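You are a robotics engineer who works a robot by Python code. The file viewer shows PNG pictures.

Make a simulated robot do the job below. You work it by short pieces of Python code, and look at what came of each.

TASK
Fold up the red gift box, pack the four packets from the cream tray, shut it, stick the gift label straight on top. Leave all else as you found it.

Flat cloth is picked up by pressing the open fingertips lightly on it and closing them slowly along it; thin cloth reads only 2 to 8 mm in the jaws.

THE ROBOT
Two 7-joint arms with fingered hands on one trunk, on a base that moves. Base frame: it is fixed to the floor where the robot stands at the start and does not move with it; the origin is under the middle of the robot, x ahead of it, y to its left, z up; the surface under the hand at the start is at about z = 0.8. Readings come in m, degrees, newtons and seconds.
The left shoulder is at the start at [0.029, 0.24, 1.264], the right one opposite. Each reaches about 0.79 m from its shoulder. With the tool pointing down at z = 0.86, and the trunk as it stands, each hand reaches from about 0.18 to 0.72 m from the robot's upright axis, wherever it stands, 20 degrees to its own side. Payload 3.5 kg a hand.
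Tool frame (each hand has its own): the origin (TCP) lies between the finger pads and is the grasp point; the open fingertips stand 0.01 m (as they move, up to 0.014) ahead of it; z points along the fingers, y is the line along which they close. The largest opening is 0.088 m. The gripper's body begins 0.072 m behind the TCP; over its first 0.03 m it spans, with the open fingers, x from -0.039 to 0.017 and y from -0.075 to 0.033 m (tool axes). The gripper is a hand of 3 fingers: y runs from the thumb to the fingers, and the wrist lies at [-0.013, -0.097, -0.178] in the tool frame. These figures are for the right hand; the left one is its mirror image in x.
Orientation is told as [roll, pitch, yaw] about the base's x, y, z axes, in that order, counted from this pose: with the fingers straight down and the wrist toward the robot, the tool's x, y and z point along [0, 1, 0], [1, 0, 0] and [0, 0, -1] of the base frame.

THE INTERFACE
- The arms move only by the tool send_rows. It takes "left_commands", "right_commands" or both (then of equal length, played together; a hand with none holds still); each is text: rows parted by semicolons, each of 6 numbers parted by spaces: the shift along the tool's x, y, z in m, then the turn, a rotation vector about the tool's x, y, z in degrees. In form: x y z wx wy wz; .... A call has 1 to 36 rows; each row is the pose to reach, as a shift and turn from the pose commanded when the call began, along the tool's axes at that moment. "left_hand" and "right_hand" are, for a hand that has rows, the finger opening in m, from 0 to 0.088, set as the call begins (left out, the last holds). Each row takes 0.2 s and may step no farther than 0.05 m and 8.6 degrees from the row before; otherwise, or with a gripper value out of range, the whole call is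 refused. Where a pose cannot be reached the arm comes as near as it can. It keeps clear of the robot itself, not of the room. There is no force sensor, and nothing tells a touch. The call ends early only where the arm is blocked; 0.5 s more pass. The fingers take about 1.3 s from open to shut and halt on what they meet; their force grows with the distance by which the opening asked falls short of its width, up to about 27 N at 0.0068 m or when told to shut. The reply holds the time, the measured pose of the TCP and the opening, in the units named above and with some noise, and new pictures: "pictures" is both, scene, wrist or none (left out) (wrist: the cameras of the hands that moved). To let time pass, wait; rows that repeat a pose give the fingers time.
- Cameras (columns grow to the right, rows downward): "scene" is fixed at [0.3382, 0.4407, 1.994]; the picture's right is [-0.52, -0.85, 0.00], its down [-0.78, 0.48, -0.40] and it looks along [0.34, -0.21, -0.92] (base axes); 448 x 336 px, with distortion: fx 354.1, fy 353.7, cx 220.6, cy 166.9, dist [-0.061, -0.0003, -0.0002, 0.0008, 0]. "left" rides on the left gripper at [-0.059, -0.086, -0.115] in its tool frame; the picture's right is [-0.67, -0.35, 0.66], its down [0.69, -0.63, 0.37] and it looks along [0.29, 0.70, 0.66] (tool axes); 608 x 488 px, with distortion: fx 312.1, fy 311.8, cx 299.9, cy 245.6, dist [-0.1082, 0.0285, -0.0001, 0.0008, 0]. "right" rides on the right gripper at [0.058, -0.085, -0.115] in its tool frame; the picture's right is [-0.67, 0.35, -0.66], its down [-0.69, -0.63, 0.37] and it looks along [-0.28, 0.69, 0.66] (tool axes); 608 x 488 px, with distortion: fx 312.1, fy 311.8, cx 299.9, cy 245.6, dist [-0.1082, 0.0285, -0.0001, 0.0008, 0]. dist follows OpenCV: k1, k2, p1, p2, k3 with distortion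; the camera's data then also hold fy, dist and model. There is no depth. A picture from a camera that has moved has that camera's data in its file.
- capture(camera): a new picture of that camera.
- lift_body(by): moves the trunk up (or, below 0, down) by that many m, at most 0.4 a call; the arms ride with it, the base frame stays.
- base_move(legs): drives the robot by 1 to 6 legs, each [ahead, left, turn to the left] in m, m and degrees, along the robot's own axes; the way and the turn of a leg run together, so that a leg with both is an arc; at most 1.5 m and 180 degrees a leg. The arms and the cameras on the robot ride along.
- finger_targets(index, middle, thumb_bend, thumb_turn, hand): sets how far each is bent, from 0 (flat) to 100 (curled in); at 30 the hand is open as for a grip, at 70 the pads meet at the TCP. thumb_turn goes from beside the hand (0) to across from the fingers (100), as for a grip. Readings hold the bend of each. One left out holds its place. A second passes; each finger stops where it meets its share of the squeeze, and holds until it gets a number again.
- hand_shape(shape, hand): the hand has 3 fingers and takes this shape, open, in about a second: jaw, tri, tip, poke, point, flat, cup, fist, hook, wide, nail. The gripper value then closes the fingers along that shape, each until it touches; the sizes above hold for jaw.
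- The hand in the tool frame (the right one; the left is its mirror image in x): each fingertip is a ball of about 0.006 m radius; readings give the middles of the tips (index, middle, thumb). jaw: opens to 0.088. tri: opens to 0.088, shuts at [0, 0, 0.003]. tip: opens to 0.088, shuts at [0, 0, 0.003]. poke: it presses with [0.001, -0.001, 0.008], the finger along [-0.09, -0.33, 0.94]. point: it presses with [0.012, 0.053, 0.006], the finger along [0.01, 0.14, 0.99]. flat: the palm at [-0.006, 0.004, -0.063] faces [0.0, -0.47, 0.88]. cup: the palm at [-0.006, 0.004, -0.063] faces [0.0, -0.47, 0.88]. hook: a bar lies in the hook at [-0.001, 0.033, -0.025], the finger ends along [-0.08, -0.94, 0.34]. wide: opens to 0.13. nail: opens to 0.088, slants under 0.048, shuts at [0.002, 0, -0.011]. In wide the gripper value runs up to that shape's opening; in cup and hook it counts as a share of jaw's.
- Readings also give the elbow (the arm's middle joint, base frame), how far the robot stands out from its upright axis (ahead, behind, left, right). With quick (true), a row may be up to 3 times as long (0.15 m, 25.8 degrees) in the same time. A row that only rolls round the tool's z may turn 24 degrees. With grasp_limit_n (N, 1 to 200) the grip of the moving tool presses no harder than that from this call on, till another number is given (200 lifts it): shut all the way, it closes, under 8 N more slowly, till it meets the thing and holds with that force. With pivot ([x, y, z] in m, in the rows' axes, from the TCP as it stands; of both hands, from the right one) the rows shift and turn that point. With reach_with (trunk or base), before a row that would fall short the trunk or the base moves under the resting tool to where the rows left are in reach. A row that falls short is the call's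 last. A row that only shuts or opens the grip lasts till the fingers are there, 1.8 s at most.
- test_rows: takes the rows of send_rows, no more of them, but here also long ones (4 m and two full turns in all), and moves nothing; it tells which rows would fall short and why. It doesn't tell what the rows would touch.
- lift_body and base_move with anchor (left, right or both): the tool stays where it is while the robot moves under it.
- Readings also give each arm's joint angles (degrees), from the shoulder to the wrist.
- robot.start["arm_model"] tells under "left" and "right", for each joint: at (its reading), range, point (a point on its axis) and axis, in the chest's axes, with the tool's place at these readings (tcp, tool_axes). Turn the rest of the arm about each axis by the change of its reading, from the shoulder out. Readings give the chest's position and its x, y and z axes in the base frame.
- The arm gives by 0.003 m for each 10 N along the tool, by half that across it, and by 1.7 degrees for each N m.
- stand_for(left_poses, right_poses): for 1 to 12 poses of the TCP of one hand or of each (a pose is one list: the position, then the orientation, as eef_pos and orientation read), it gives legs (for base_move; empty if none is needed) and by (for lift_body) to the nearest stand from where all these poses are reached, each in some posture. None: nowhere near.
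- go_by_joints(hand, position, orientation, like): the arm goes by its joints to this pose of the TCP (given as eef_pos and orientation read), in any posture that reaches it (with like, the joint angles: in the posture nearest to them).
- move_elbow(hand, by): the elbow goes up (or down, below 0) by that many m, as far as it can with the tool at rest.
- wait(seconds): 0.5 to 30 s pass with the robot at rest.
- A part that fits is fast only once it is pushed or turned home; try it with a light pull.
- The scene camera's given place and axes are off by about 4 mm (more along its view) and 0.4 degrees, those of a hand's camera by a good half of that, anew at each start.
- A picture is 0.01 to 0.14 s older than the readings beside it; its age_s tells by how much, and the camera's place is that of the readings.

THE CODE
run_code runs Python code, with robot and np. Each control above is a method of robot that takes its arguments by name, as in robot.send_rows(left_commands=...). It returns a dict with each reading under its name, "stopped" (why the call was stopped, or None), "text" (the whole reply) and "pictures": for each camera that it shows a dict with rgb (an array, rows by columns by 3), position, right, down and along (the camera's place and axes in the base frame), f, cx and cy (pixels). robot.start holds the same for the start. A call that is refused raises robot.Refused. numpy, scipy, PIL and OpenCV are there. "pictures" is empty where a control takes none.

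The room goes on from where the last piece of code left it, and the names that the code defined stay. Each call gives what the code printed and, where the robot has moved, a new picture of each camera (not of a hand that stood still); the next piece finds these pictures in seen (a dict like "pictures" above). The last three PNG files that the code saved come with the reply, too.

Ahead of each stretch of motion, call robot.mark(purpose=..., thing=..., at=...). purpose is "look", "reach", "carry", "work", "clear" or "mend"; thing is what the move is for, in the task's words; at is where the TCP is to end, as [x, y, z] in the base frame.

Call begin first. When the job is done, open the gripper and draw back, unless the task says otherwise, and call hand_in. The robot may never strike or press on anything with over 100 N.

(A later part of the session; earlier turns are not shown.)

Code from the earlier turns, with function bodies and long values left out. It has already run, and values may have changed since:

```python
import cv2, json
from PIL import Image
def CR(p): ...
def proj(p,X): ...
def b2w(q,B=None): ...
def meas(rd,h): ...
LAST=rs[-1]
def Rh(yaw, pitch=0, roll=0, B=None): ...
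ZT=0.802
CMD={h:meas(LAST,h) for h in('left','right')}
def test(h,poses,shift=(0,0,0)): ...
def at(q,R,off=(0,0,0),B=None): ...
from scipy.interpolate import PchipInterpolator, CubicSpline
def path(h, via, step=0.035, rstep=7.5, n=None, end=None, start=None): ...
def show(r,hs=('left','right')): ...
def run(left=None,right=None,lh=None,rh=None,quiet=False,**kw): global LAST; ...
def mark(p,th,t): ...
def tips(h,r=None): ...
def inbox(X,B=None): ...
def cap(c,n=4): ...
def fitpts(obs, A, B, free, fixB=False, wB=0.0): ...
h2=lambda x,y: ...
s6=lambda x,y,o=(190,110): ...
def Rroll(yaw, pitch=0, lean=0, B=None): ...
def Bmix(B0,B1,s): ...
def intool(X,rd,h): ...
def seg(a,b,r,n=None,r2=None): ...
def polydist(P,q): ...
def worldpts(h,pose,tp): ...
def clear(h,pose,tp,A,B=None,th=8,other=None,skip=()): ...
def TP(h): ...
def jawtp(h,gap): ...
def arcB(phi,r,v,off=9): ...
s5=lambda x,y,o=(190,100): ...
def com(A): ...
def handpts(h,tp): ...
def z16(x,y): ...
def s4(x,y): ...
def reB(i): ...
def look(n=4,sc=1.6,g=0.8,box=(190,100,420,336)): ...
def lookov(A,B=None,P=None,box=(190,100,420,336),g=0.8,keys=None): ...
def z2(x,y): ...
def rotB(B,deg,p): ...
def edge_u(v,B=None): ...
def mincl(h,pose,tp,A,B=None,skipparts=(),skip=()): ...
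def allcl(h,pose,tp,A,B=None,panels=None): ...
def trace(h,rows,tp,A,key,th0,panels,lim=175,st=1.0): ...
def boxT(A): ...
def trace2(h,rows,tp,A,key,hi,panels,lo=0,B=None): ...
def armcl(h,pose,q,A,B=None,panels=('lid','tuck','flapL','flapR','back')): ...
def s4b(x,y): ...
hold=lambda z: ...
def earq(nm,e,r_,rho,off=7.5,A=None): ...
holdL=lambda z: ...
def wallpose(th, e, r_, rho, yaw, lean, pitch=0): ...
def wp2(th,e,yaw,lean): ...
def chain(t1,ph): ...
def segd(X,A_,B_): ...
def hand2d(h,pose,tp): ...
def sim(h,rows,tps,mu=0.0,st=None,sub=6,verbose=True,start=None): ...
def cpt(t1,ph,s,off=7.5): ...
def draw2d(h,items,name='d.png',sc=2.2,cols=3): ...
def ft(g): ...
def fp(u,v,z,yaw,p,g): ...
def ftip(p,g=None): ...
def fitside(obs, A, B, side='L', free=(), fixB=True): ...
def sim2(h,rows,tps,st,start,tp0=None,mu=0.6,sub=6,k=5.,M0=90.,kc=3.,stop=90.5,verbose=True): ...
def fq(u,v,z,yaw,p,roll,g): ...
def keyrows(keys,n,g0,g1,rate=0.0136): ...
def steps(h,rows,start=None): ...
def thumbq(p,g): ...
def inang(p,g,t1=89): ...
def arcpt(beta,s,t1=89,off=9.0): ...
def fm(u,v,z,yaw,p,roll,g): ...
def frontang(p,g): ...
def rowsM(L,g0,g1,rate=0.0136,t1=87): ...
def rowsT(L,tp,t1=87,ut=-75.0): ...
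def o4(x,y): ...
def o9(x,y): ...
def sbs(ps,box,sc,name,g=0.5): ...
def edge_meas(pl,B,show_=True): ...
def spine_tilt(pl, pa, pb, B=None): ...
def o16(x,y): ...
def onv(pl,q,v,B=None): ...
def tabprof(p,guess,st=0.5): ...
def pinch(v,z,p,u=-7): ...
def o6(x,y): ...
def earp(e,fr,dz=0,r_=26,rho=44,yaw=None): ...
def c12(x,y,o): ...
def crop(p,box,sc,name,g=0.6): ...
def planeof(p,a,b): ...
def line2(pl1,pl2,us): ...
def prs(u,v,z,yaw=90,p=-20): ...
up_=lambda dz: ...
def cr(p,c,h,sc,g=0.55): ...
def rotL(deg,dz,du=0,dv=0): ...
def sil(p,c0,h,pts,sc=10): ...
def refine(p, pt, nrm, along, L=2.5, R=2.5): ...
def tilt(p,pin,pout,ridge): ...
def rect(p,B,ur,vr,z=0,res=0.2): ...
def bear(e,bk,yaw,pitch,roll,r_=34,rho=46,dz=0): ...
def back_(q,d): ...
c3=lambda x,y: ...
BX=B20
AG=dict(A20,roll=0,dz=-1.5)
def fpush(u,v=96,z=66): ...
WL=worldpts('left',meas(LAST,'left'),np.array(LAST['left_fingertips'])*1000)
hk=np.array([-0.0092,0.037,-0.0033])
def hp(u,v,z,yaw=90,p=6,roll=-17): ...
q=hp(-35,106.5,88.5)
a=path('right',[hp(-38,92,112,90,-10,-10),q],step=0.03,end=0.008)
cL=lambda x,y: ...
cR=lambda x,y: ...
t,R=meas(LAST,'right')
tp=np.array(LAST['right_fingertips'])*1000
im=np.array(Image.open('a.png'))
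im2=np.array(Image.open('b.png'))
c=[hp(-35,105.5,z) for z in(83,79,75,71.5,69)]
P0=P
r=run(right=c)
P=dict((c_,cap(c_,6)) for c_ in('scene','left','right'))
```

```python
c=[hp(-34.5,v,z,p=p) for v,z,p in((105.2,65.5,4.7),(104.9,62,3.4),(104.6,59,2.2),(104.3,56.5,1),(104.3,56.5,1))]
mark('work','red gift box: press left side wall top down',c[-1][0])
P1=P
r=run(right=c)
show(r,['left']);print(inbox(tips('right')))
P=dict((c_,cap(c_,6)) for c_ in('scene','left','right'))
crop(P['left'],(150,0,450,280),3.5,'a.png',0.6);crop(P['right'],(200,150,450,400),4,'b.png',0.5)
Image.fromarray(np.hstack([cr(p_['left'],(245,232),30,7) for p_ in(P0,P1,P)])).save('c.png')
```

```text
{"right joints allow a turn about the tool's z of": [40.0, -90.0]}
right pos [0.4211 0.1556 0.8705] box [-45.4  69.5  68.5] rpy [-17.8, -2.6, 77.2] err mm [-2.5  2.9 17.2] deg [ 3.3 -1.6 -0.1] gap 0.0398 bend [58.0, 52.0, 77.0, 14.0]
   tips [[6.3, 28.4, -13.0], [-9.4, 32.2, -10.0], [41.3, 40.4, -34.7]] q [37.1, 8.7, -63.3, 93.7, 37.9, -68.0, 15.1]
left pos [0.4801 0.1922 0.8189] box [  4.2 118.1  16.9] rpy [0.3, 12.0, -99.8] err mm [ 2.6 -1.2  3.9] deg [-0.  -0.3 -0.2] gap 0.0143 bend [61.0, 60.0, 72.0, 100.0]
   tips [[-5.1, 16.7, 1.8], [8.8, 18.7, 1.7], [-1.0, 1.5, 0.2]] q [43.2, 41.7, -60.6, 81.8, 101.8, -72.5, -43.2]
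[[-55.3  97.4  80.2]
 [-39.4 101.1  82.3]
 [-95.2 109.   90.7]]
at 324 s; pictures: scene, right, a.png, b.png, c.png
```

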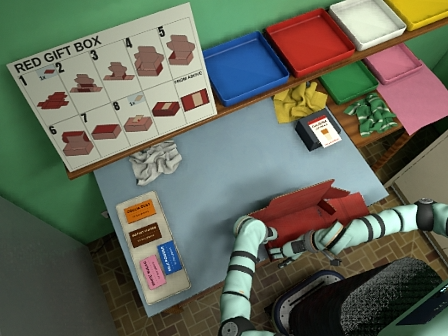

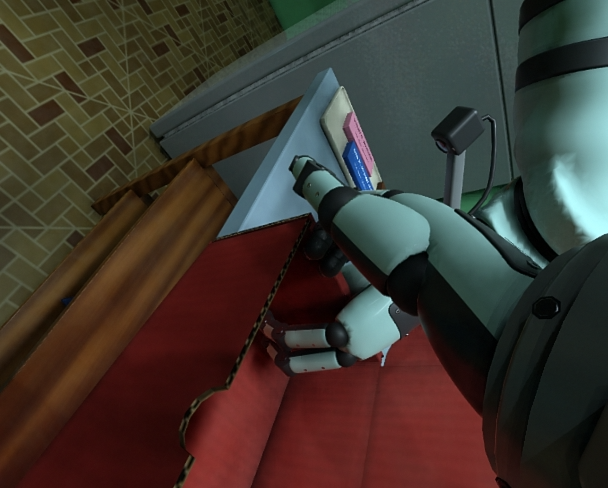

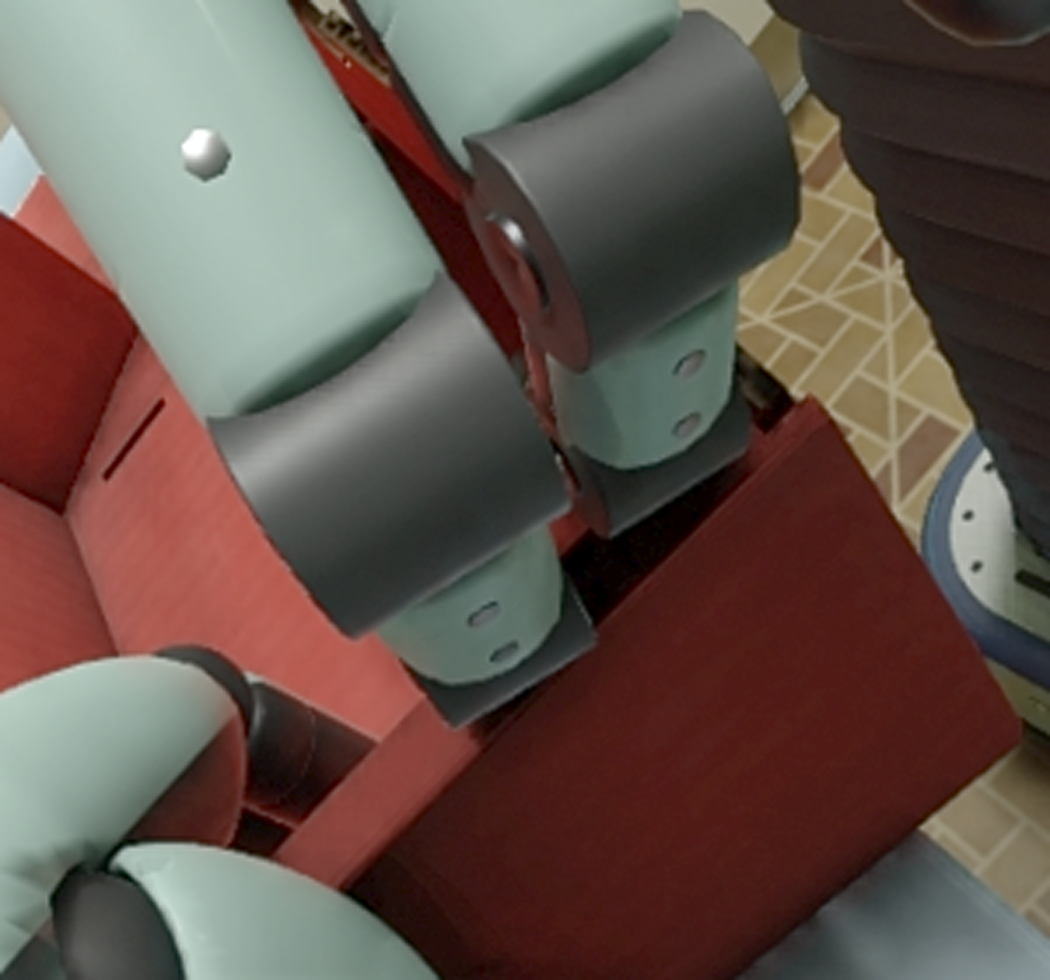

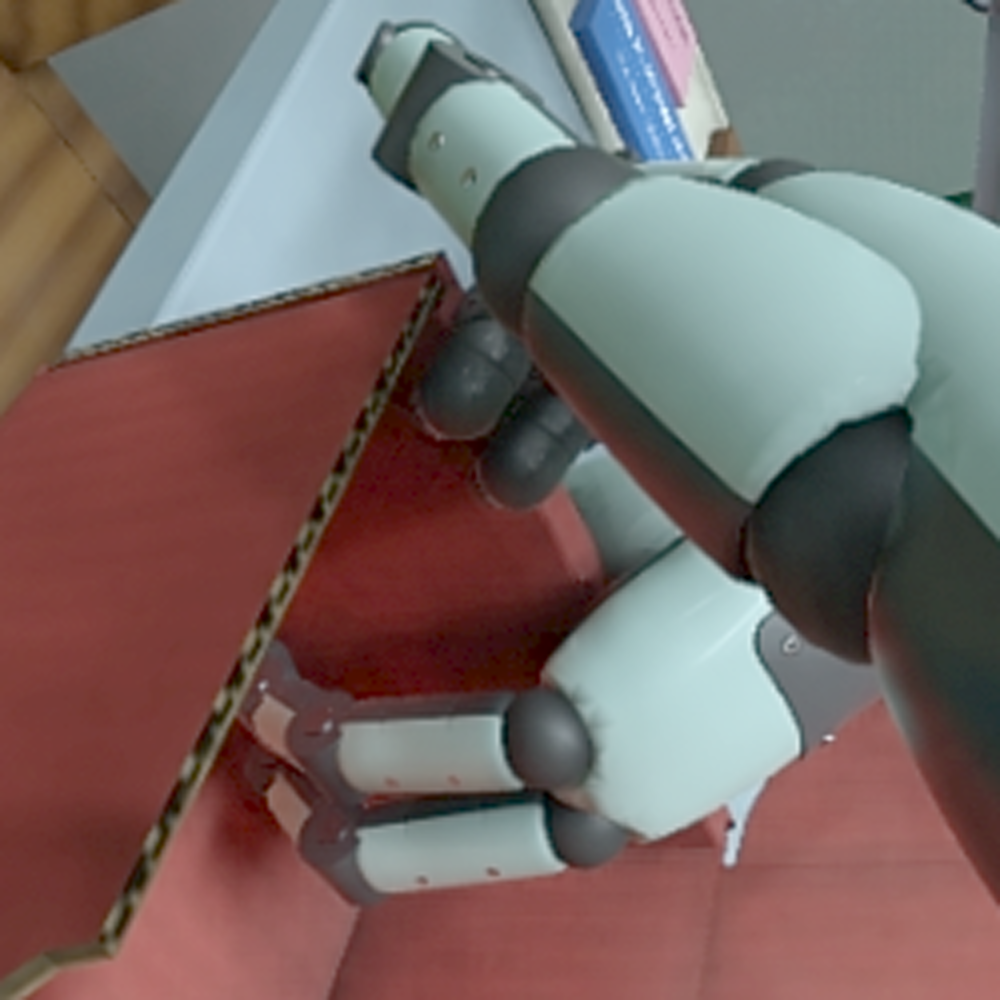

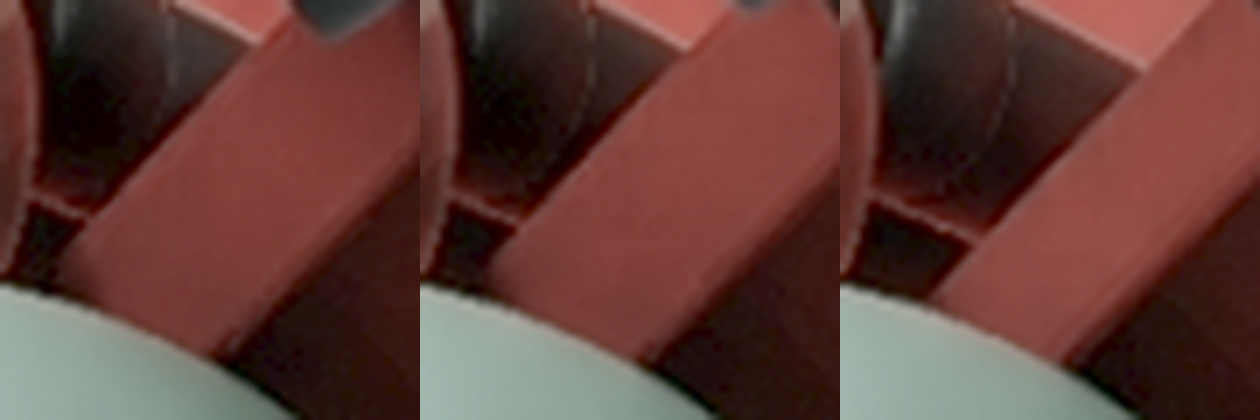

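```python
P2=P
c=[hp(-35,v,z,p=p) for v,z,p in((105,66,3),(105.5,78,4),(105,92,3))]
hov=at((-56,-75,128),Rh(76,-22))
c+=path('right',[hp(-40,85,118,88,-4,-12),at((-52,0,128),Rh(82,-16,-4)),hov],start=c[-1],step=0.04)
tL,RL=CMD['left'];pv=b2w([0.004,0.110,ZT+0.02])
l=[rotL(0,0)]*3+[rotL(0,2.5),rotL(0,5)]+[rotL(1.1*i,5.5) for i in(1,2,3)]
print(test('right',c))
mark('clear','red gift box: left side wall',hov[0])
r=run(right=c,left=l)
P=dict((c_,cap(c_,8)) for c_ in('scene','left','right'))
q=np.array(proj(P['right'],b2w([0.0,0.107,ZT+0.02]))).round().astype(int)
Image.fromarray(cr(P['right'],tuple(q),60,8,0.45)).save('b.png')
Image.fromarray(np.hstack([cr(p_['left'],(245,232),30,7) for p_ in(P0,P2,P)])).save('c.png')
crop(P['left'],(150,0,450,280),3.5,'a.png',0.6)
```

```text
['every row is in reach']
{"left joints allow a turn about the tool's z of": [170.0, -130.0], "right joints allow a turn about the tool's z of": [60.0, -330.0]}
left pos [0.4776 0.1948 0.821 ] box [  1.2 120.1  19. ] rpy [-0.1, 12.3, -96.5] err mm [0.6 1.4 0.5] deg [ 0.3  0.1 -0.1] gap 0.0138 bend [60.0, 60.0, 72.0, 100.0]
   tips [[-5.3, 17.9, 2.0], [8.8, 18.7, 1.7], [-2.1, 1.7, 1.7]] q [43.0, 42.9, -60.7, 84.2, 100.1, -71.4, -38.6]
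right pos [0.3788 0.0173 0.9343] box [-56.3 -74.7 132.3] rpy [-0.4, -22.0, 63.8] err mm [-0.3  0.3  4.3] deg [-0.2 -0.3  0.3] gap 0.0398 bend [60.0, 53.0, 77.0, 14.0]
   tips [[5.5, 27.8, -13.9], [-9.4, 31.4, -9.5], [41.3, 40.4, -34.7]] q [14.9, 37.0, -46.3, 126.5, 50.3, -51.9, 11.7]
at 326 s; pictures: scene, right, left, b.png, c.png, a.png
```

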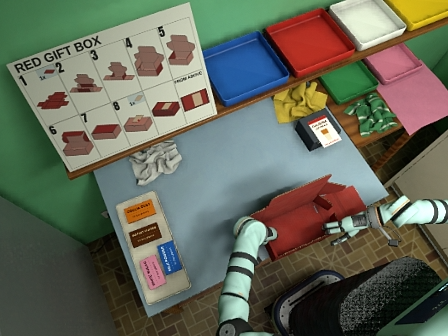

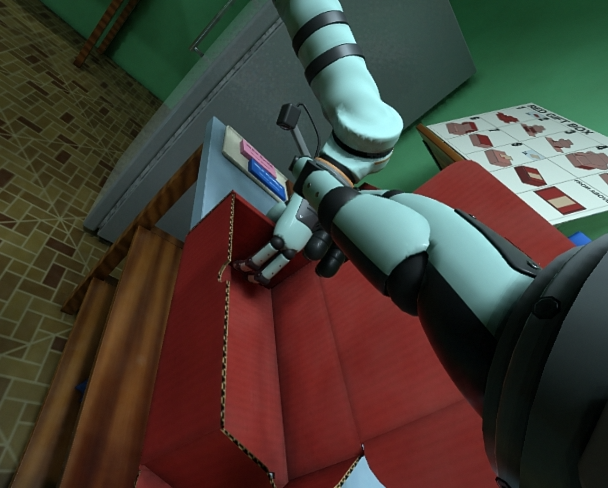

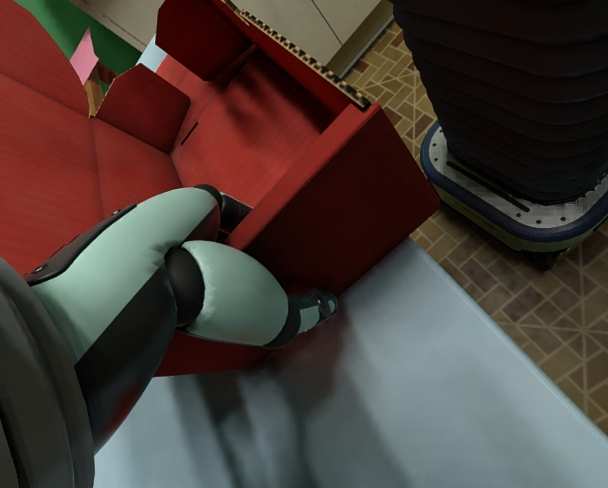

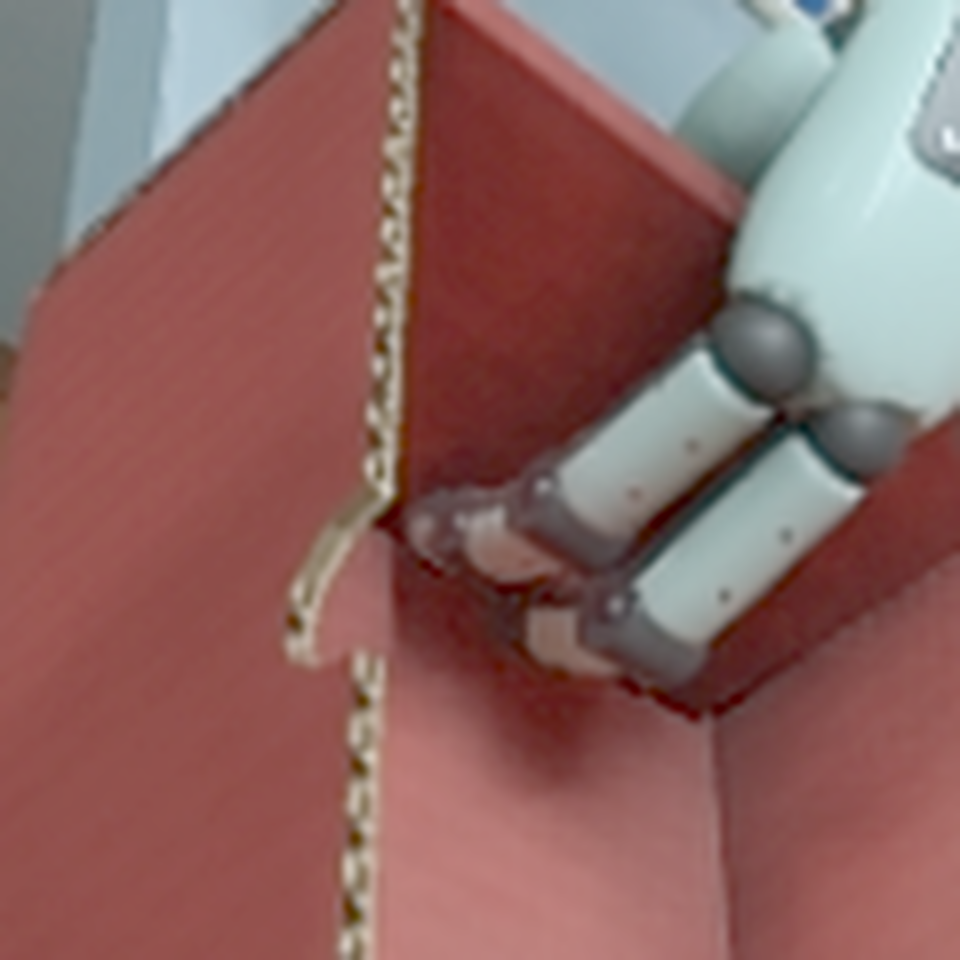

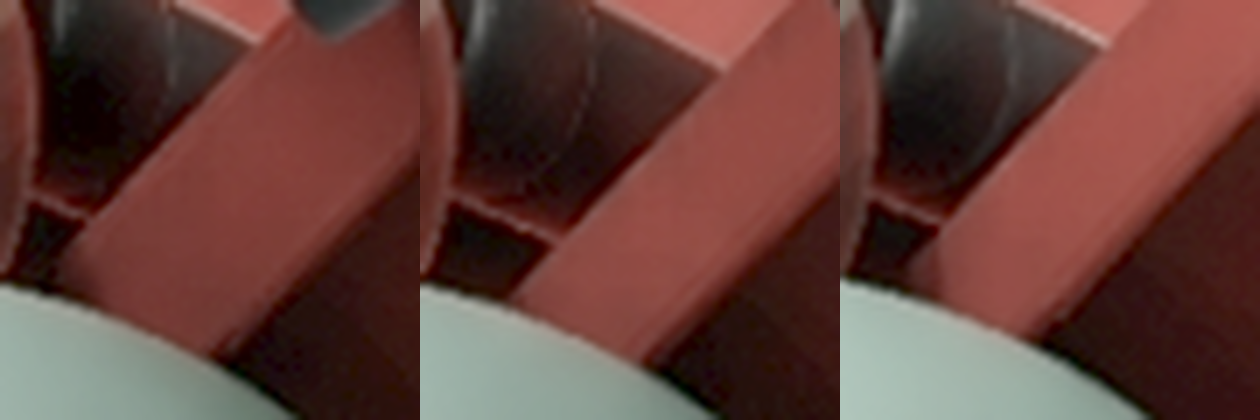

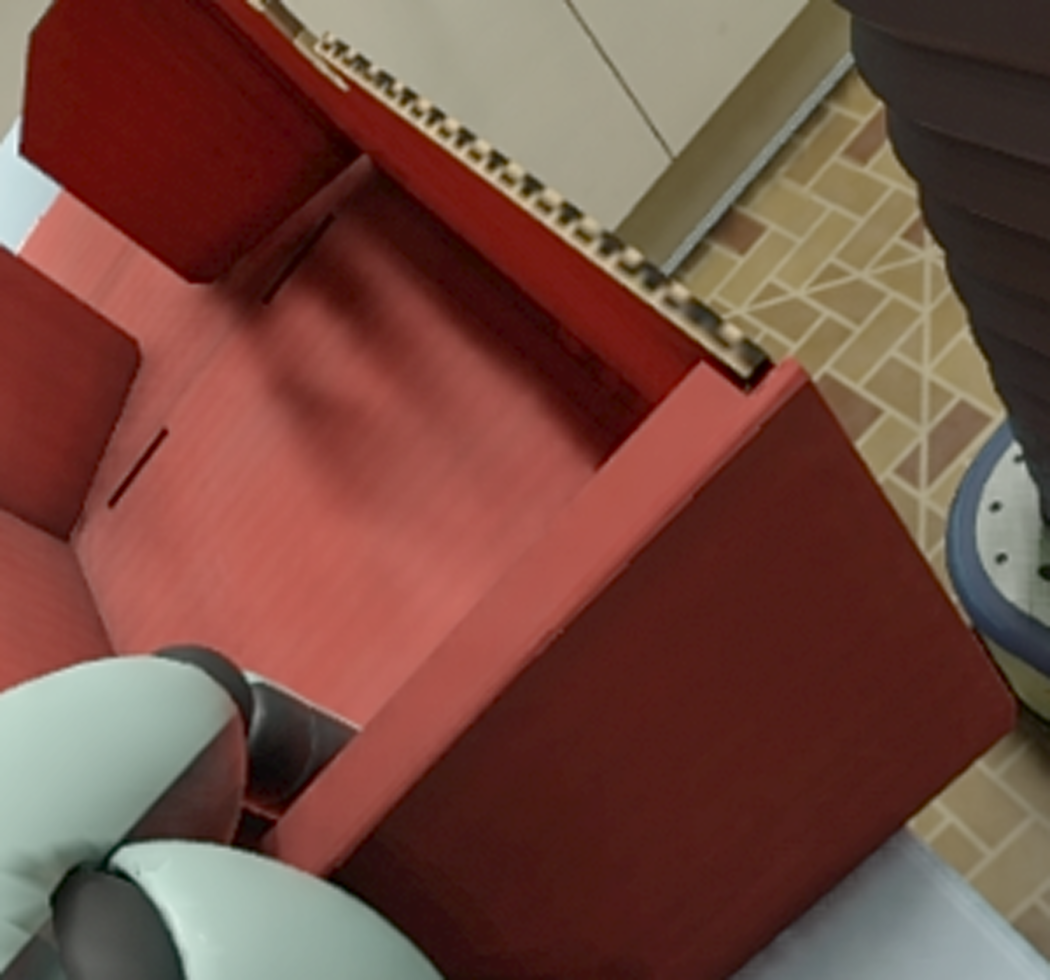

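```python
P3=P
mark('clear','red gift box: left side wall',CMD['left'][0])
r=run(left=[CMD['left']],lh=0.044)
show(r,['right']);print(inbox(tips('left')))
P=dict((c_,cap(c_,8)) for c_ in('scene','left','right'))
Image.fromarray(cr(P['right'],tuple(q),60,8,0.45)).save('b.png')
crop(P['left'],(150,0,500,330),3,'a.png',0.7)
```

```text
{"left joints allow a turn about the tool's z of": [170.0, -130.0]}
left pos [0.4779 0.1953 0.8206] box [  1.3 120.7  18.6] rpy [0.0, 12.4, -96.5] err mm [0.9 1.9 0.1] deg [ 0.4 -0.  -0.1] gap 0.0451 bend [49.0, 49.0, 50.0, 100.0]
   tips [[-4.8, 28.1, 2.9], [8.7, 29.1, 3.2], [0.1, -28.7, 2.2]] q [42.9, 43.0, -60.7, 84.3, 100.0, -71.3, -38.5]
right pos [0.3775 0.0182 0.9337] box [-57.8 -74.2 131.7] rpy [-0.4, -21.9, 63.8] err mm [-1.6  1.2  3.7] deg [-0.3 -0.3  0.3] gap 0.0398 bend [60.0, 53.0, 77.0, 14.0]
   tips [[5.5, 27.8, -13.9], [-9.4, 31.4, -9.5], [41.3, 40.4, -34.7]] q [14.8, 37.0, -46.3, 126.5, 50.2, -52.0, 11.7]
[[ -0.5  93.5   9.7]
 [ 13.   94.    9.2]
 [ -1.6 149.   22.6]]
at 328 s; pictures: scene, left, b.png, a.png
```

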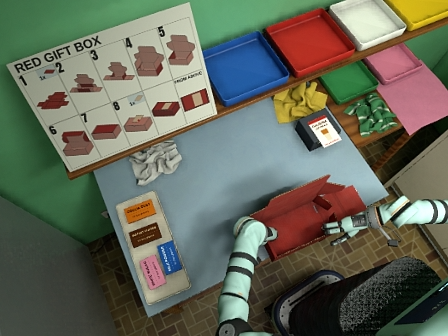

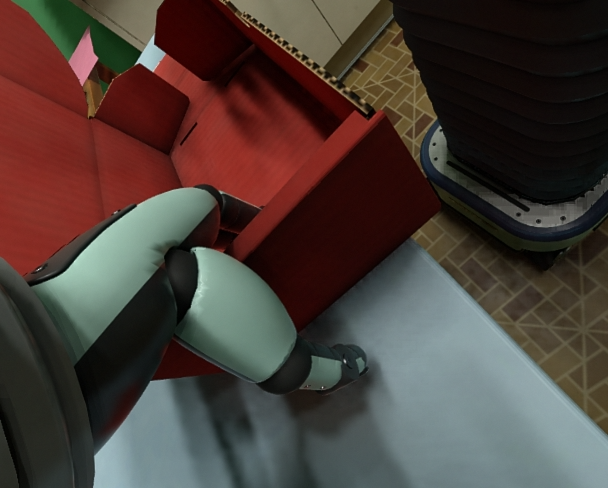

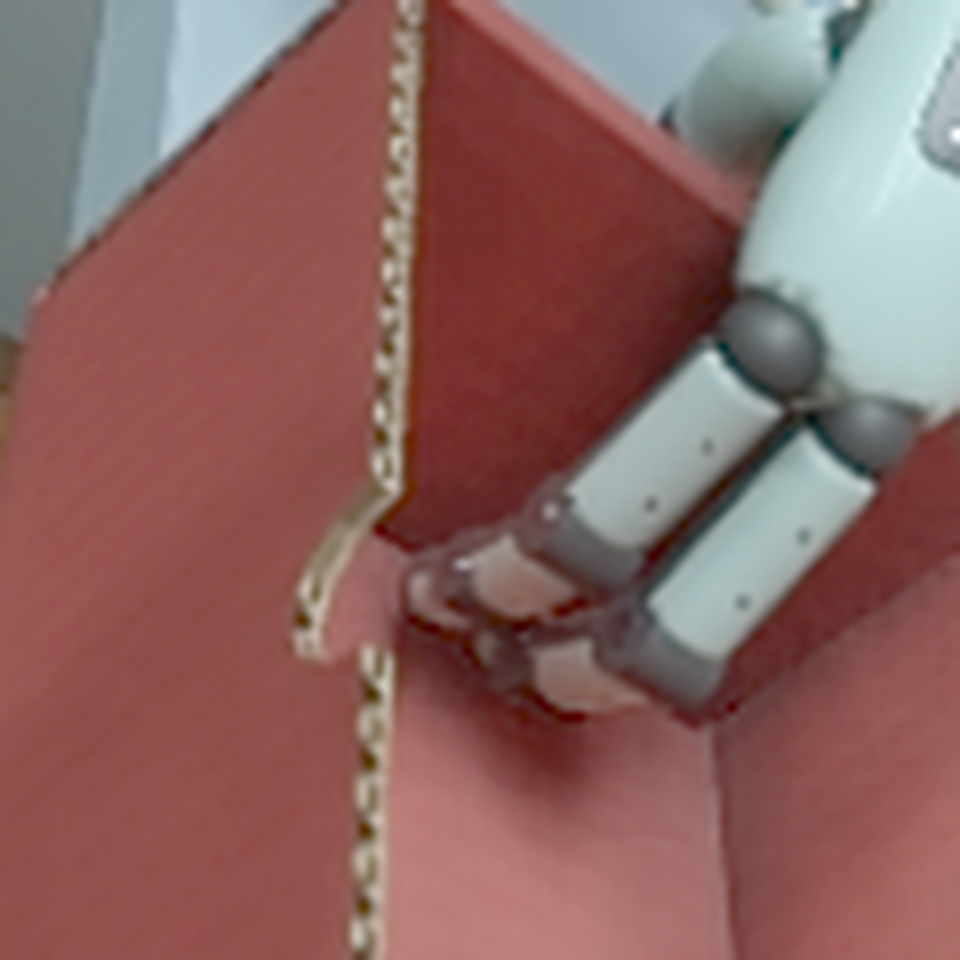

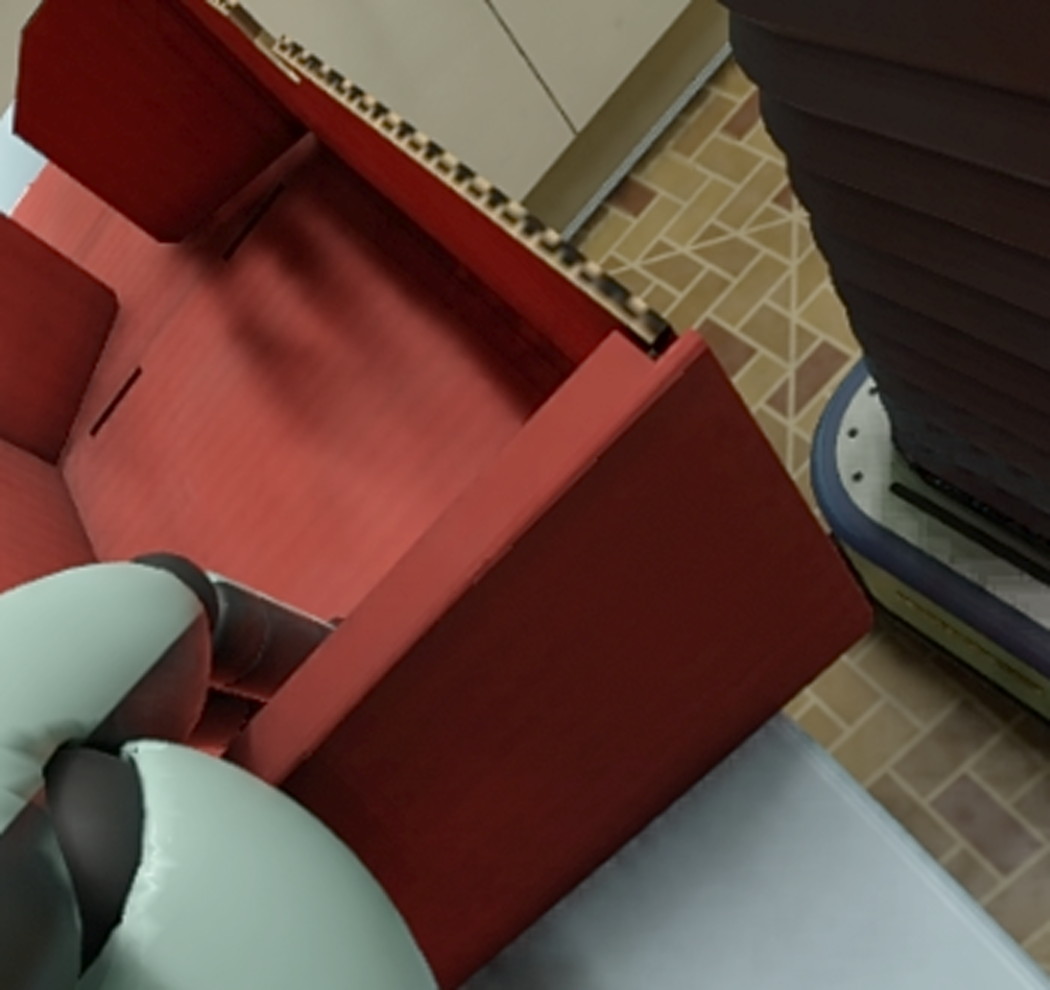

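```python
Bt=dict(BX);a=np.radians(3.3);piv=pv[:2];Bt['a']=BX['a']+a;Bt['c']=piv+np.array([[np.cos(a),-np.sin(a)],[np.sin(a),np.cos(a)]])@(BX['c']-piv)
A=dict(AG,outL=90,spL=90,inL=90,front=90.5,back=91,dz=-1.25)
P=lookov(A,Bt,P=P)
```

```text
at 328 s; pictures: s.png, l.png, r.png
```

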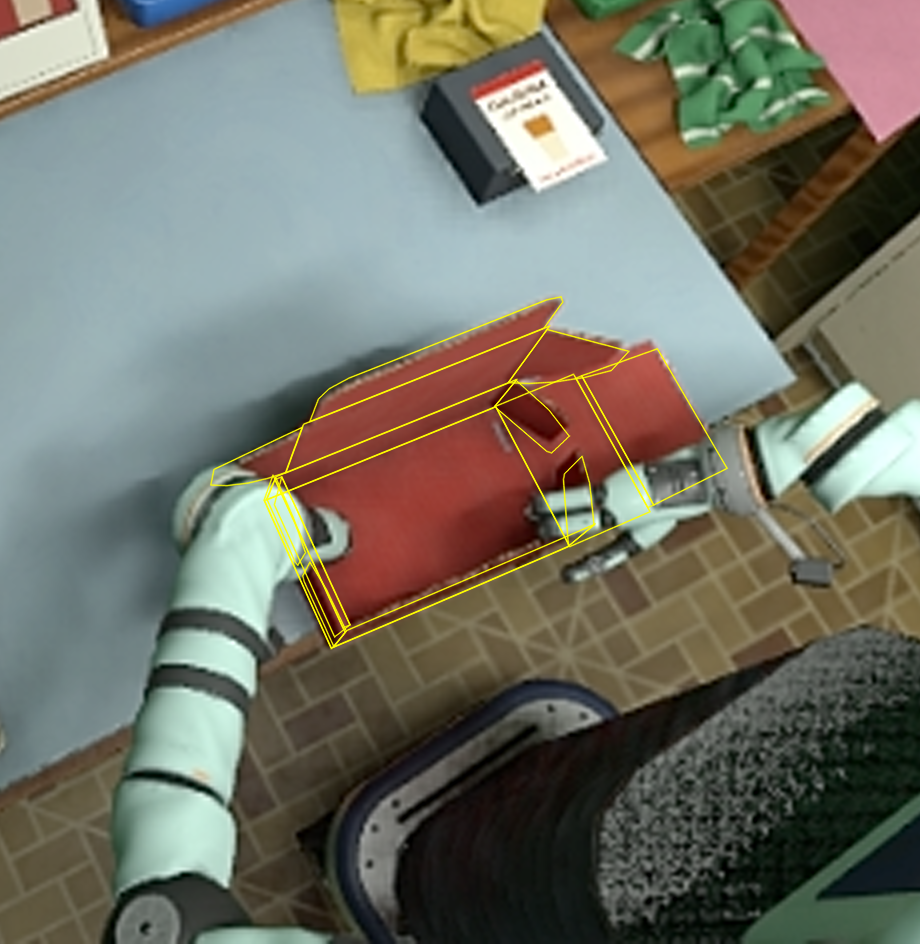

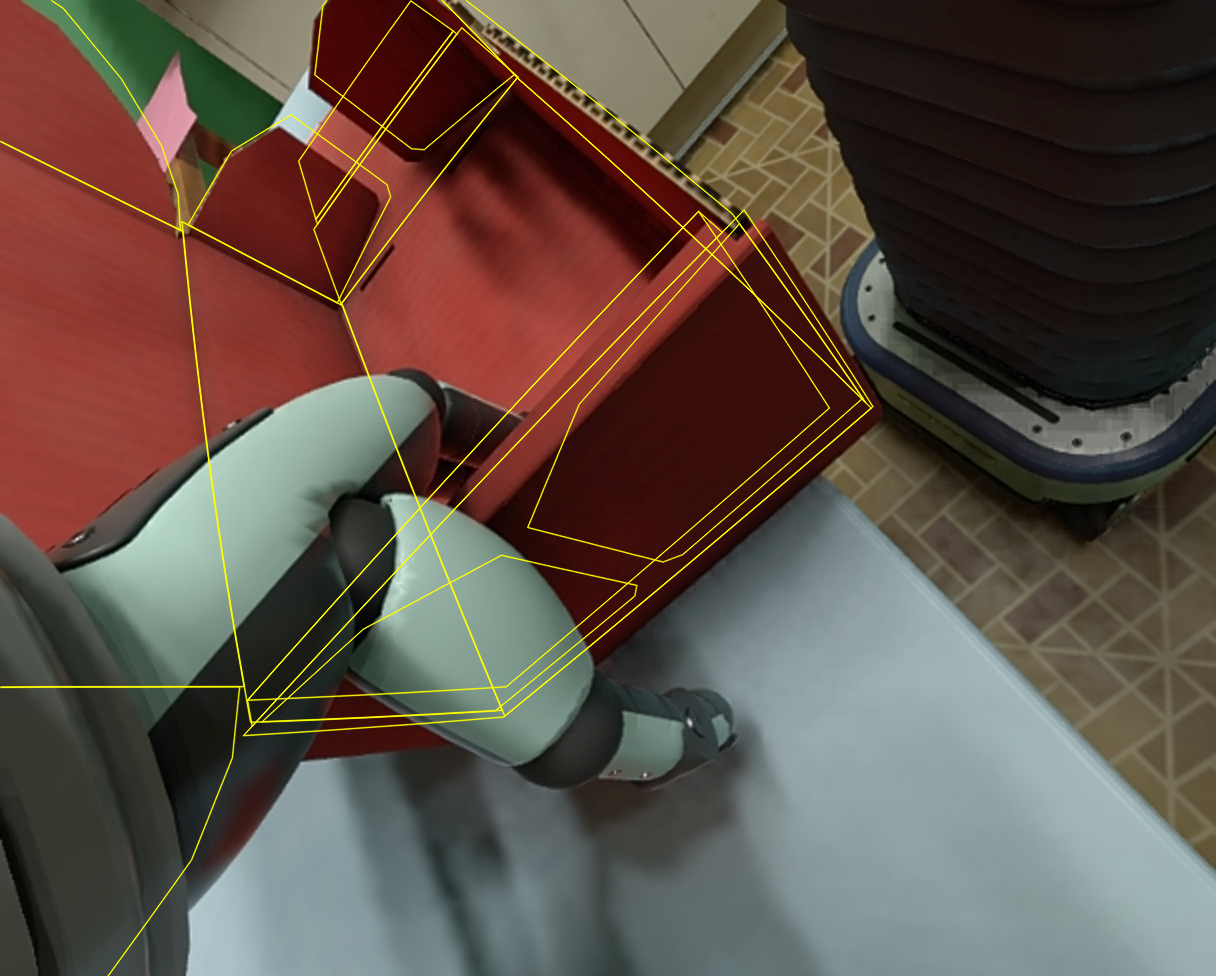

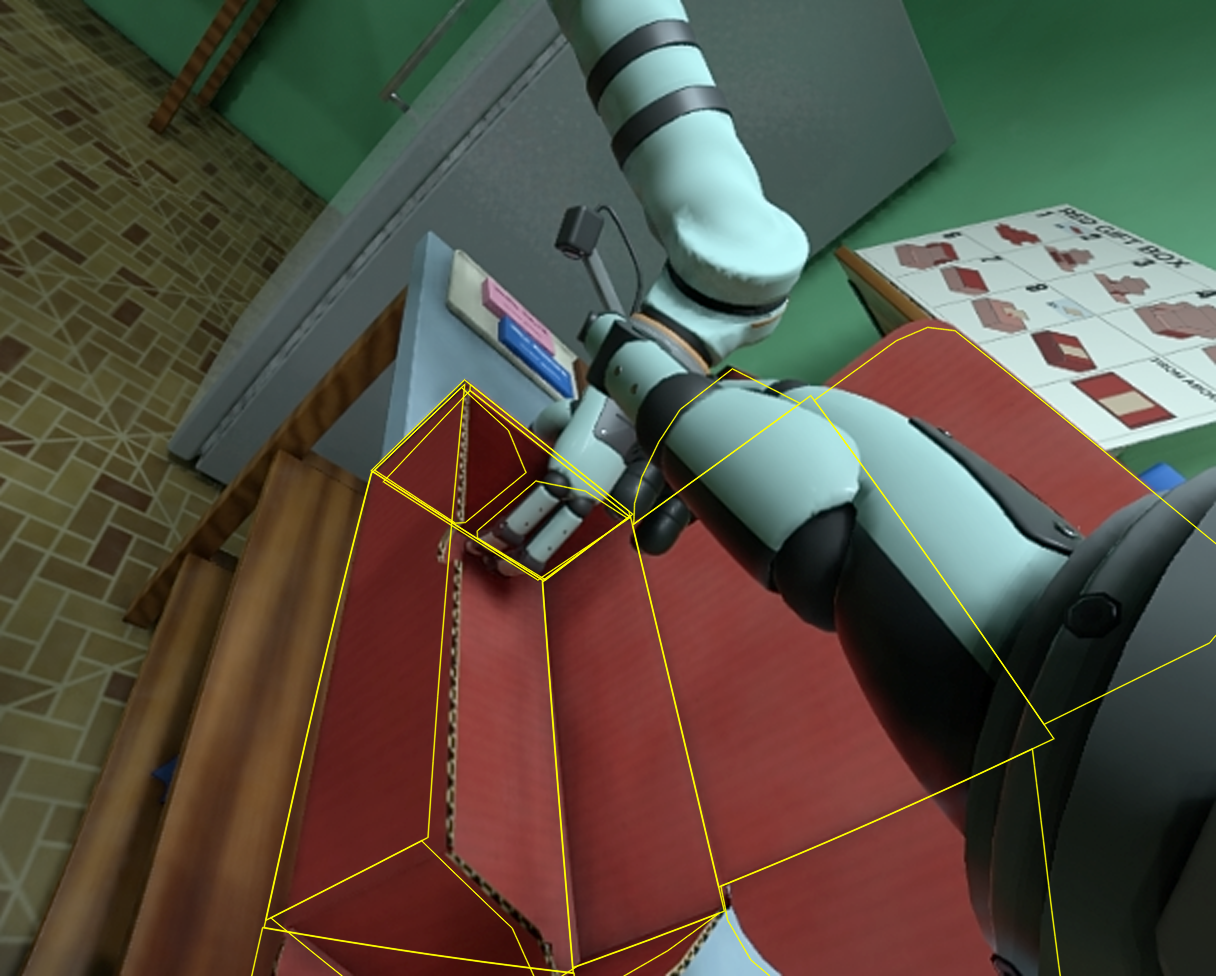

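```python
obs=[(P['right'],z2(450,853),'front',(-146,-110.5)),(P['right'],z2(467,392),'front',(-146,110.5)),(P['right'],z2(578,965),'base',(66.5,-110.5)),(P['right'],z2(727,909),'back',(146,-110.5)),
(P['left'],c3(58,463),'base',(66.5,-110.5)),(P['left'],c3(314,132),'base',(-66.5,-110.5)),(P['left'],c3(668,336),'front',(-146,110.5)),
(P['left'],c3(283,185),'base',(-49,-107)),(P['left'],c3(225,259),'base',(-21.5,-107)),(P['left'],c3(141,368),'base',(21.5,-107)),(P['left'],c3(92,434),'base',(49,-107)),
(P['scene'],s4(652,341),'inR',(60.5,-275)),(P['left'],c3(874,612),'base',(-68,113.5),-1.5),(P['left'],c3(698,338),'outL',(-68,191)),(P['left'],z2(186,232),'back',(146,-110.5)),
(P['left'],c3(118,297),'ebR',(70.5,-169)),(P['left'],z2(279,127),'ebR',(127,-173)),(P['left'],c3(175,242),'efR',(-70.5,-169)),(P['left'],c3(13,132),'efR',(-127,-173)),(P['scene'],s4(624,346),'flapR',(245,-171)),(P['scene'],s4(559,297),'tuck',(340,-91)),(P['scene'],s4(546,326),'lid',(274,-102))]
A21,B21=fitpts(obs,A,Bt,['front','back','ebR','efR','flapR','lid','outL'])
print([round(edge_u(v,B21),1) for v in(-275,-245,-112,0,112)])
```

```text
c [0.4582 0.0763] yaw -8.14 {'front': 91.8, 'back': 91.6, 'ebR': 58.0, 'efR': 65.7, 'flapR': 28.4, 'lid': -1.0, 'outL': 86.4} res [1.5 2.7 0.6 0.6 1.6 0.3 3.7 0.7 0.7 0.5 0.5 0.8 1.9 0.2 3.  3.5 0.8 1.8 0.6 1.  0.2 0.9]
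[np.float64(-27.5), np.float64(-29.0), np.float64(-35.6), np.float64(-41.1), np.float64(-46.7)]
at 328 s; pictures: none, as the robot has not moved
```

```python
BX=B21;AG=dict(A21,ebR=61)
def fpR(u,v,z,yaw,p,g,roll=0): return at((u,-v,z),Rh(yaw,p,roll),(-0.002,g/2+0.006,0.003))
def stroke(keys,g,n=None):
    K=np.array(keys,float);d=np.r_[0,np.cumsum(np.maximum(np.linalg.norm(np.diff(K[:,:3],axis=0),axis=1)/16,np.abs(np.diff(K[:,3:],axis=0)).max(1)/6))]
    n=n or int(np.ceil(d[-1]));Y=PchipInterpolator(d,K)(np.linspace(0,d[-1],n+1)[1:]);return [fpR(*y,g) for y in Y],Y
for g in(0.036,0.046):
    lift=[(-36,248,-44,44,-56),(-36,243,0,54,-56),(-30,236,35,62,-55),(-25,226,64,69,-54),(-19,200,99,78,-52),(-12,172,114,84,-50)]
    rows,Y=stroke(lift,g);tpR=jawtp('right',g)
    st,o=sim2('right',rows,[tpR]*len(rows),(0,0),fpR(*lift[0],g),k=3.8,M0=68,verbose=False);print(g,np.round(st))
    arc=[lift[-1],(-6,140,124,89,-48),(-2,112,124,90,-44),(0,93,112,90,-38),(2,86,95,90,-31),(4,85,76,90,-23),(4,84,58,90,-13),(4,83,42,90,-4),(4,85,29,90,4),(4,92,24,90,10),(4,95,24,90,12)]
    rows2,Y2=stroke(arc,g)
    st2,o=sim2('right',rows2,[tpR]*len(rows2),st,rows[-1],k=3.8,M0=68)
    print(Y2[:,[1,2,4]].round().tolist())
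```

```text
0.036 [55. 31. 55. 31.]
t1  61 ph  32 Fn(v,z)  -2.1  -0.1 [('in', 'index', 44, np.float64(2.2))] palm 54 thumb 30
t1  67 ph  36 Fn(v,z)  -2.6  -0.6 [('in', 'index', 44, np.float64(2.7))] palm 58 thumb 24
t1  70 ph  45 Fn(v,z)  -3.0  -1.4 [('in', 'index', 44, np.float64(3.3))] palm 63 thumb 15
t1  76 ph  48 Fn(v,z)  -2.5  -1.7 [('in', 'index', 44, np.float64(3.1))] palm 64 thumb 10
t1  78 ph  63 Fn(v,z)  -2.8  -3.3 [('in', 'middle', 44, np.float64(4.0)), ('in', 'thumb', -5, np.float64(0.3))] palm 65 thumb -0
t1  83 ph  74 Fn(v,z)  -6.3  -5.3 [('out', 'thumb', 79, np.float64(3.9)), ('in', 'middle', 36, np.float64(6.3))] palm 62 thumb -1
t1  83 ph  97 Fn(v,z)  -4.0  -7.2 [('out', 'thumb', 69, np.float64(4.1)), ('in', 'index', 33, np.float64(7.8))] palm 54 thumb -1
t1  82 ph 120 Fn(v,z)   2.8  -6.9 [('in', 'index', 34, np.float64(7.4))] palm 45 thumb 1
t1  79 ph 134 Fn(v,z)   3.5  -5.6 [('out', 'thumb', 54, np.float64(0.2)), ('in', 'middle', 40, np.float64(6.7))] palm 39 thumb -0
t1  77 ph 143 Fn(v,z)   2.6  -4.4 [('out', 'thumb', 50, np.float64(1.4)), ('in', 'index', 48, np.float64(6.2))] palm 35 thumb -0
t1  79 ph 151 Fn(v,z)   0.7  -4.2 [('out', 'thumb', 83, np.float64(3.9)), ('in', 'index', 52, np.float64(6.0))] palm 30 thumb -1
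t1  82 ph 159 Fn(v,z)   0.4  -3.2 [('out', 'thumb', 82, np.float64(4.7)), ('in', 'index', 57, np.float64(5.8))] palm 23 thumb -2
t1  84 ph 165 Fn(v,z)   0.1  -3.3 [('out', 'thumb', 84, np.float64(5.4)), ('in', 'index', 60, np.float64(5.7))] palm 19 thumb -2
t1  82 ph 173 Fn(v,z)   1.8  -3.8 [('out', 'thumb', 86, np.float64(5.1)), ('in', 'index', 60, np.float64(6.7))] palm 20 thumb -2
[[158.0, 120.0, -49.0], [143.0, 124.0, -48.0], [127.0, 124.0, -47.0], [112.0, 124.0, -44.0], [98.0, 117.0, -40.0], [89.0, 105.0, -35.0], [86.0, 90.0, -29.0], [85.0, 76.0, -23.0], [84.0, 65.0, -17.0], [84.0, 55.0, -11.0], [83.0, 45.0, -6.0], [84.0, 34.0, 0.0], [87.0, 27.0, 6.0], [95.0, 24.0, 12.0]]
0.046 [56. 30. 56. 30.]
t1  62 ph  31 Fn(v,z)  -2.2  -0.1 [('in', 'index', 44, np.float64(2.2))] palm 56 thumb 36
t1  67 ph  35 Fn(v,z)  -2.6  -0.6 [('in', 'index', 44, np.float64(2.7))] palm 60 thumb 30
t1  71 ph  44 Fn(v,z)  -3.0  -1.4 [('in', 'index', 44, np.float64(3.3))] palm 64 thumb 21
t1  77 ph  48 Fn(v,z)  -2.5  -1.7 [('in', 'index', 44, np.float64(3.1))] palm 65 thumb 16
t1  78 ph  63 Fn(v,z)  -2.5  -3.1 [('in', 'middle', 44, np.float64(4.0))] palm 65 thumb 5
t1  77 ph  83 Fn(v,z)  -2.2  -4.5 [('out', 'thumb', 76, np.float64(0.5)), ('in', 'middle', 43, np.float64(4.9))] palm 61 thumb -0
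t1  76 ph 103 Fn(v,z)  -0.2  -5.8 [('out', 'thumb', 67, np.float64(0.1)), ('in', 'index', 43, np.float64(5.8))] palm 53 thumb -0
t1  75 ph 121 Fn(v,z)   1.6  -5.8 [('in', 'index', 44, np.float64(6.0))] palm 45 thumb 3
t1  75 ph 133 Fn(v,z)   2.8  -5.3 [('in', 'index', 47, np.float64(6.0))] palm 39 thumb 5
t1  71 ph 142 Fn(v,z)   2.6  -4.5 [('out', 'thumb', 78, np.float64(0.4)), ('in', 'index', 54, np.float64(5.5))] palm 37 thumb -0
t1  75 ph 150 Fn(v,z)   0.3  -4.6 [('out', 'thumb', 85, np.float64(3.7)), ('in', 'index', 57, np.float64(5.6))] palm 31 thumb -1
t1  78 ph 158 Fn(v,z)   0.2  -3.8 [('out', 'thumb', 84, np.float64(4.4)), ('in', 'index', 60, np.float64(5.5))] palm 25 thumb -1
t1  80 ph 164 Fn(v,z)  -0.2  -4.4 [('out', 'thumb', 86, np.float64(5.5)), ('in', 'index', 63, np.float64(5.5))] palm 21 thumb -2
t1  77 ph 171 Fn(v,z)   1.1  -3.8 [('out', 'thumb', 85, np.float64(5.2)), ('in', 'index', 62, np.float64(6.7))] palm 23 thumb -2
[[158.0, 120.0, -49.0], [143.0, 124.0, -48.0], [127.0, 124.0, -47.0], [112.0, 124.0, -44.0], [98.0, 117.0, -40.0], [89.0, 105.0, -35.0], [86.0, 90.0, -29.0], [85.0, 76.0, -23.0], [84.0, 65.0, -17.0], [84.0, 55.0, -11.0], [83.0, 45.0, -6.0], [84.0, 34.0, 0.0], [87.0, 27.0, 6.0], [95.0, 24.0, 12.0]]
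at 328 s; pictures: none, as the robot has not moved
```

```python
g=0.030;tpR=jawtp('right',g)
rows,Y=stroke(lift,g)
st,o=sim2('right',rows,[tpR]*len(rows),(0,0),fpR(*lift[0],g),k=3.8,M0=68,verbose=False);print(np.round(st))
arc=[lift[-1],(-6,140,125,89,-48),(-2,112,126,90,-44),(0,91,115,90,-38),(2,83,98,90,-31),(4,81,78,90,-22),(4,80.5,58,90,-12),(4,81,42,90,-3),(4,84,30,90,4),(4,90,25,90,10),(4,93,25,90,12)]
rows2,Y2=stroke(arc,g)
st2,o=sim2('right',rows2,[tpR]*len(rows2),st,rows[-1],k=3.8,M0=68)
for (p_,tp_,t1,ph),y in zip(o,Y2):
    P0_,P1_,P2_,P3_=[q[0] for q in chain(np.array([t1]),np.array([ph]))]
    E=np.array([111.,75.]);d=(P3_-P2_)/79;n=np.array([-d[1],d[0]])
    print(y[[1,2,4]].round(),round(t1),round(ph),'ear gap',round(float((E-P2_)@n)-2.5,1),'tip',P3_.round())
```

```text
[55. 32. 55. 32.]
t1  61 ph  33 Fn(v,z)  -2.1  -0.2 [('in', 'index', 45, np.float64(2.1))] palm 53 thumb 26
t1  67 ph  36 Fn(v,z)  -2.4  -0.5 [('in', 'index', 45, np.float64(2.4))] palm 57 thumb 21
t1  71 ph  42 Fn(v,z)  -2.8  -1.2 [('in', 'index', 45, np.float64(3.0))] palm 61 thumb 15
t1  77 ph  45 Fn(v,z)  -2.4  -1.5 [('in', 'middle', 45, np.float64(2.8))] palm 63 thumb 10
t1  79 ph  59 Fn(v,z)  -2.4  -2.7 [('in', 'middle', 45, np.float64(3.6))] palm 65 thumb 1
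t1  80 ph  76 Fn(v,z)  -8.7 -31.9 [('out', 'thumb', 85, np.float64(6.2)), ('in', 'index', 43, np.float64(3.1)), ('in', 'thumb', 1, np.float64(25.9))] palm 64 thumb -9
t1  80 ph  95 Fn(v,z)   7.1  -3.6 [('out', 'thumb', 78, np.float64(21.3)), ('in', 'index', 41, np.float64(6.0)), ('in', 'thumb', -5, np.float64(14.7))] palm 59 thumb -8
t1  79 ph 112 Fn(v,z) -27.1   1.1 [('out', 'thumb', 74, np.float64(25.6)), ('in', 'index', 41, np.float64(6.2)), ('in', 'thumb', -6, np.float64(4.1))] palm 51 thumb -9
t1  80 ph 128 Fn(v,z)  27.7 -10.1 [('out', 'thumb', 57, np.float64(25.2)), ('in', 'index', 43, np.float64(6.2))] palm 44 thumb -8
t1  86 ph 141 Fn(v,z)  -0.7  -4.5 [('out', 'thumb', 50, np.float64(6.2)), ('in', 'index', 39, np.float64(7.3))] palm 35 thumb -2
t1  86 ph 150 Fn(v,z)   0.8  -3.4 [('out', 'thumb', 44, np.float64(4.6)), ('in', 'index', 47, np.float64(6.6))] palm 30 thumb -2
t1  86 ph 158 Fn(v,z)   0.5  -3.5 [('out', 'thumb', 82, np.float64(5.0)), ('in', 'index', 54, np.float64(6.1))] palm 24 thumb -2
t1  88 ph 165 Fn(v,z)   0.2  -3.3 [('out', 'thumb', 83, np.float64(5.7)), ('in', 'middle', 58, np.float64(5.9))] palm 19 thumb -2
t1  86 ph 172 Fn(v,z)   2.0  -3.2 [('out', 'thumb', 85, np.float64(4.9)), ('in', 'index', 58, np.float64(6.7))] palm 19 thumb -2
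[158. 121. -49.] 61 33 ear gap 38.5 tip [146. 154.]
[143. 125. -48.] 67 36 ear gap 30.8 tip [127. 156.]
[127. 126. -47.] 71 42 ear gap 24.4 tip [106. 154.]
[112. 126. -44.] 77 45 ear gap 17.3 tip [ 87. 150.]
[ 97. 120. -40.] 79 59 ear gap 13.5 tip [ 66. 136.]
[ 87. 109. -35.] 80 76 ear gap 10.3 tip [ 51. 116.]
[ 82.  94. -29.] 80 95 ear gap 6.6 tip [44. 90.]
[ 81.  81. -23.] 79 112 ear gap 2.2 tip [46. 66.]
[ 81.  69. -17.] 80 128 ear gap -1.5 tip [52. 46.]
[ 81.  57. -12.] 86 141 ear gap 1.3 tip [59. 23.]
[81. 47. -6.] 86 150 ear gap -0.7 tip [68. 16.]
[82. 36.  0.] 86 158 ear gap -1.0 tip [77. 10.]
[86. 28.  6.] 88 165 ear gap 0.1 tip [86.  5.]
[93. 25. 12.] 86 172 ear gap -2.1 tip [96.  3.]
at 328 s; pictures: none, as the robot has not moved
```

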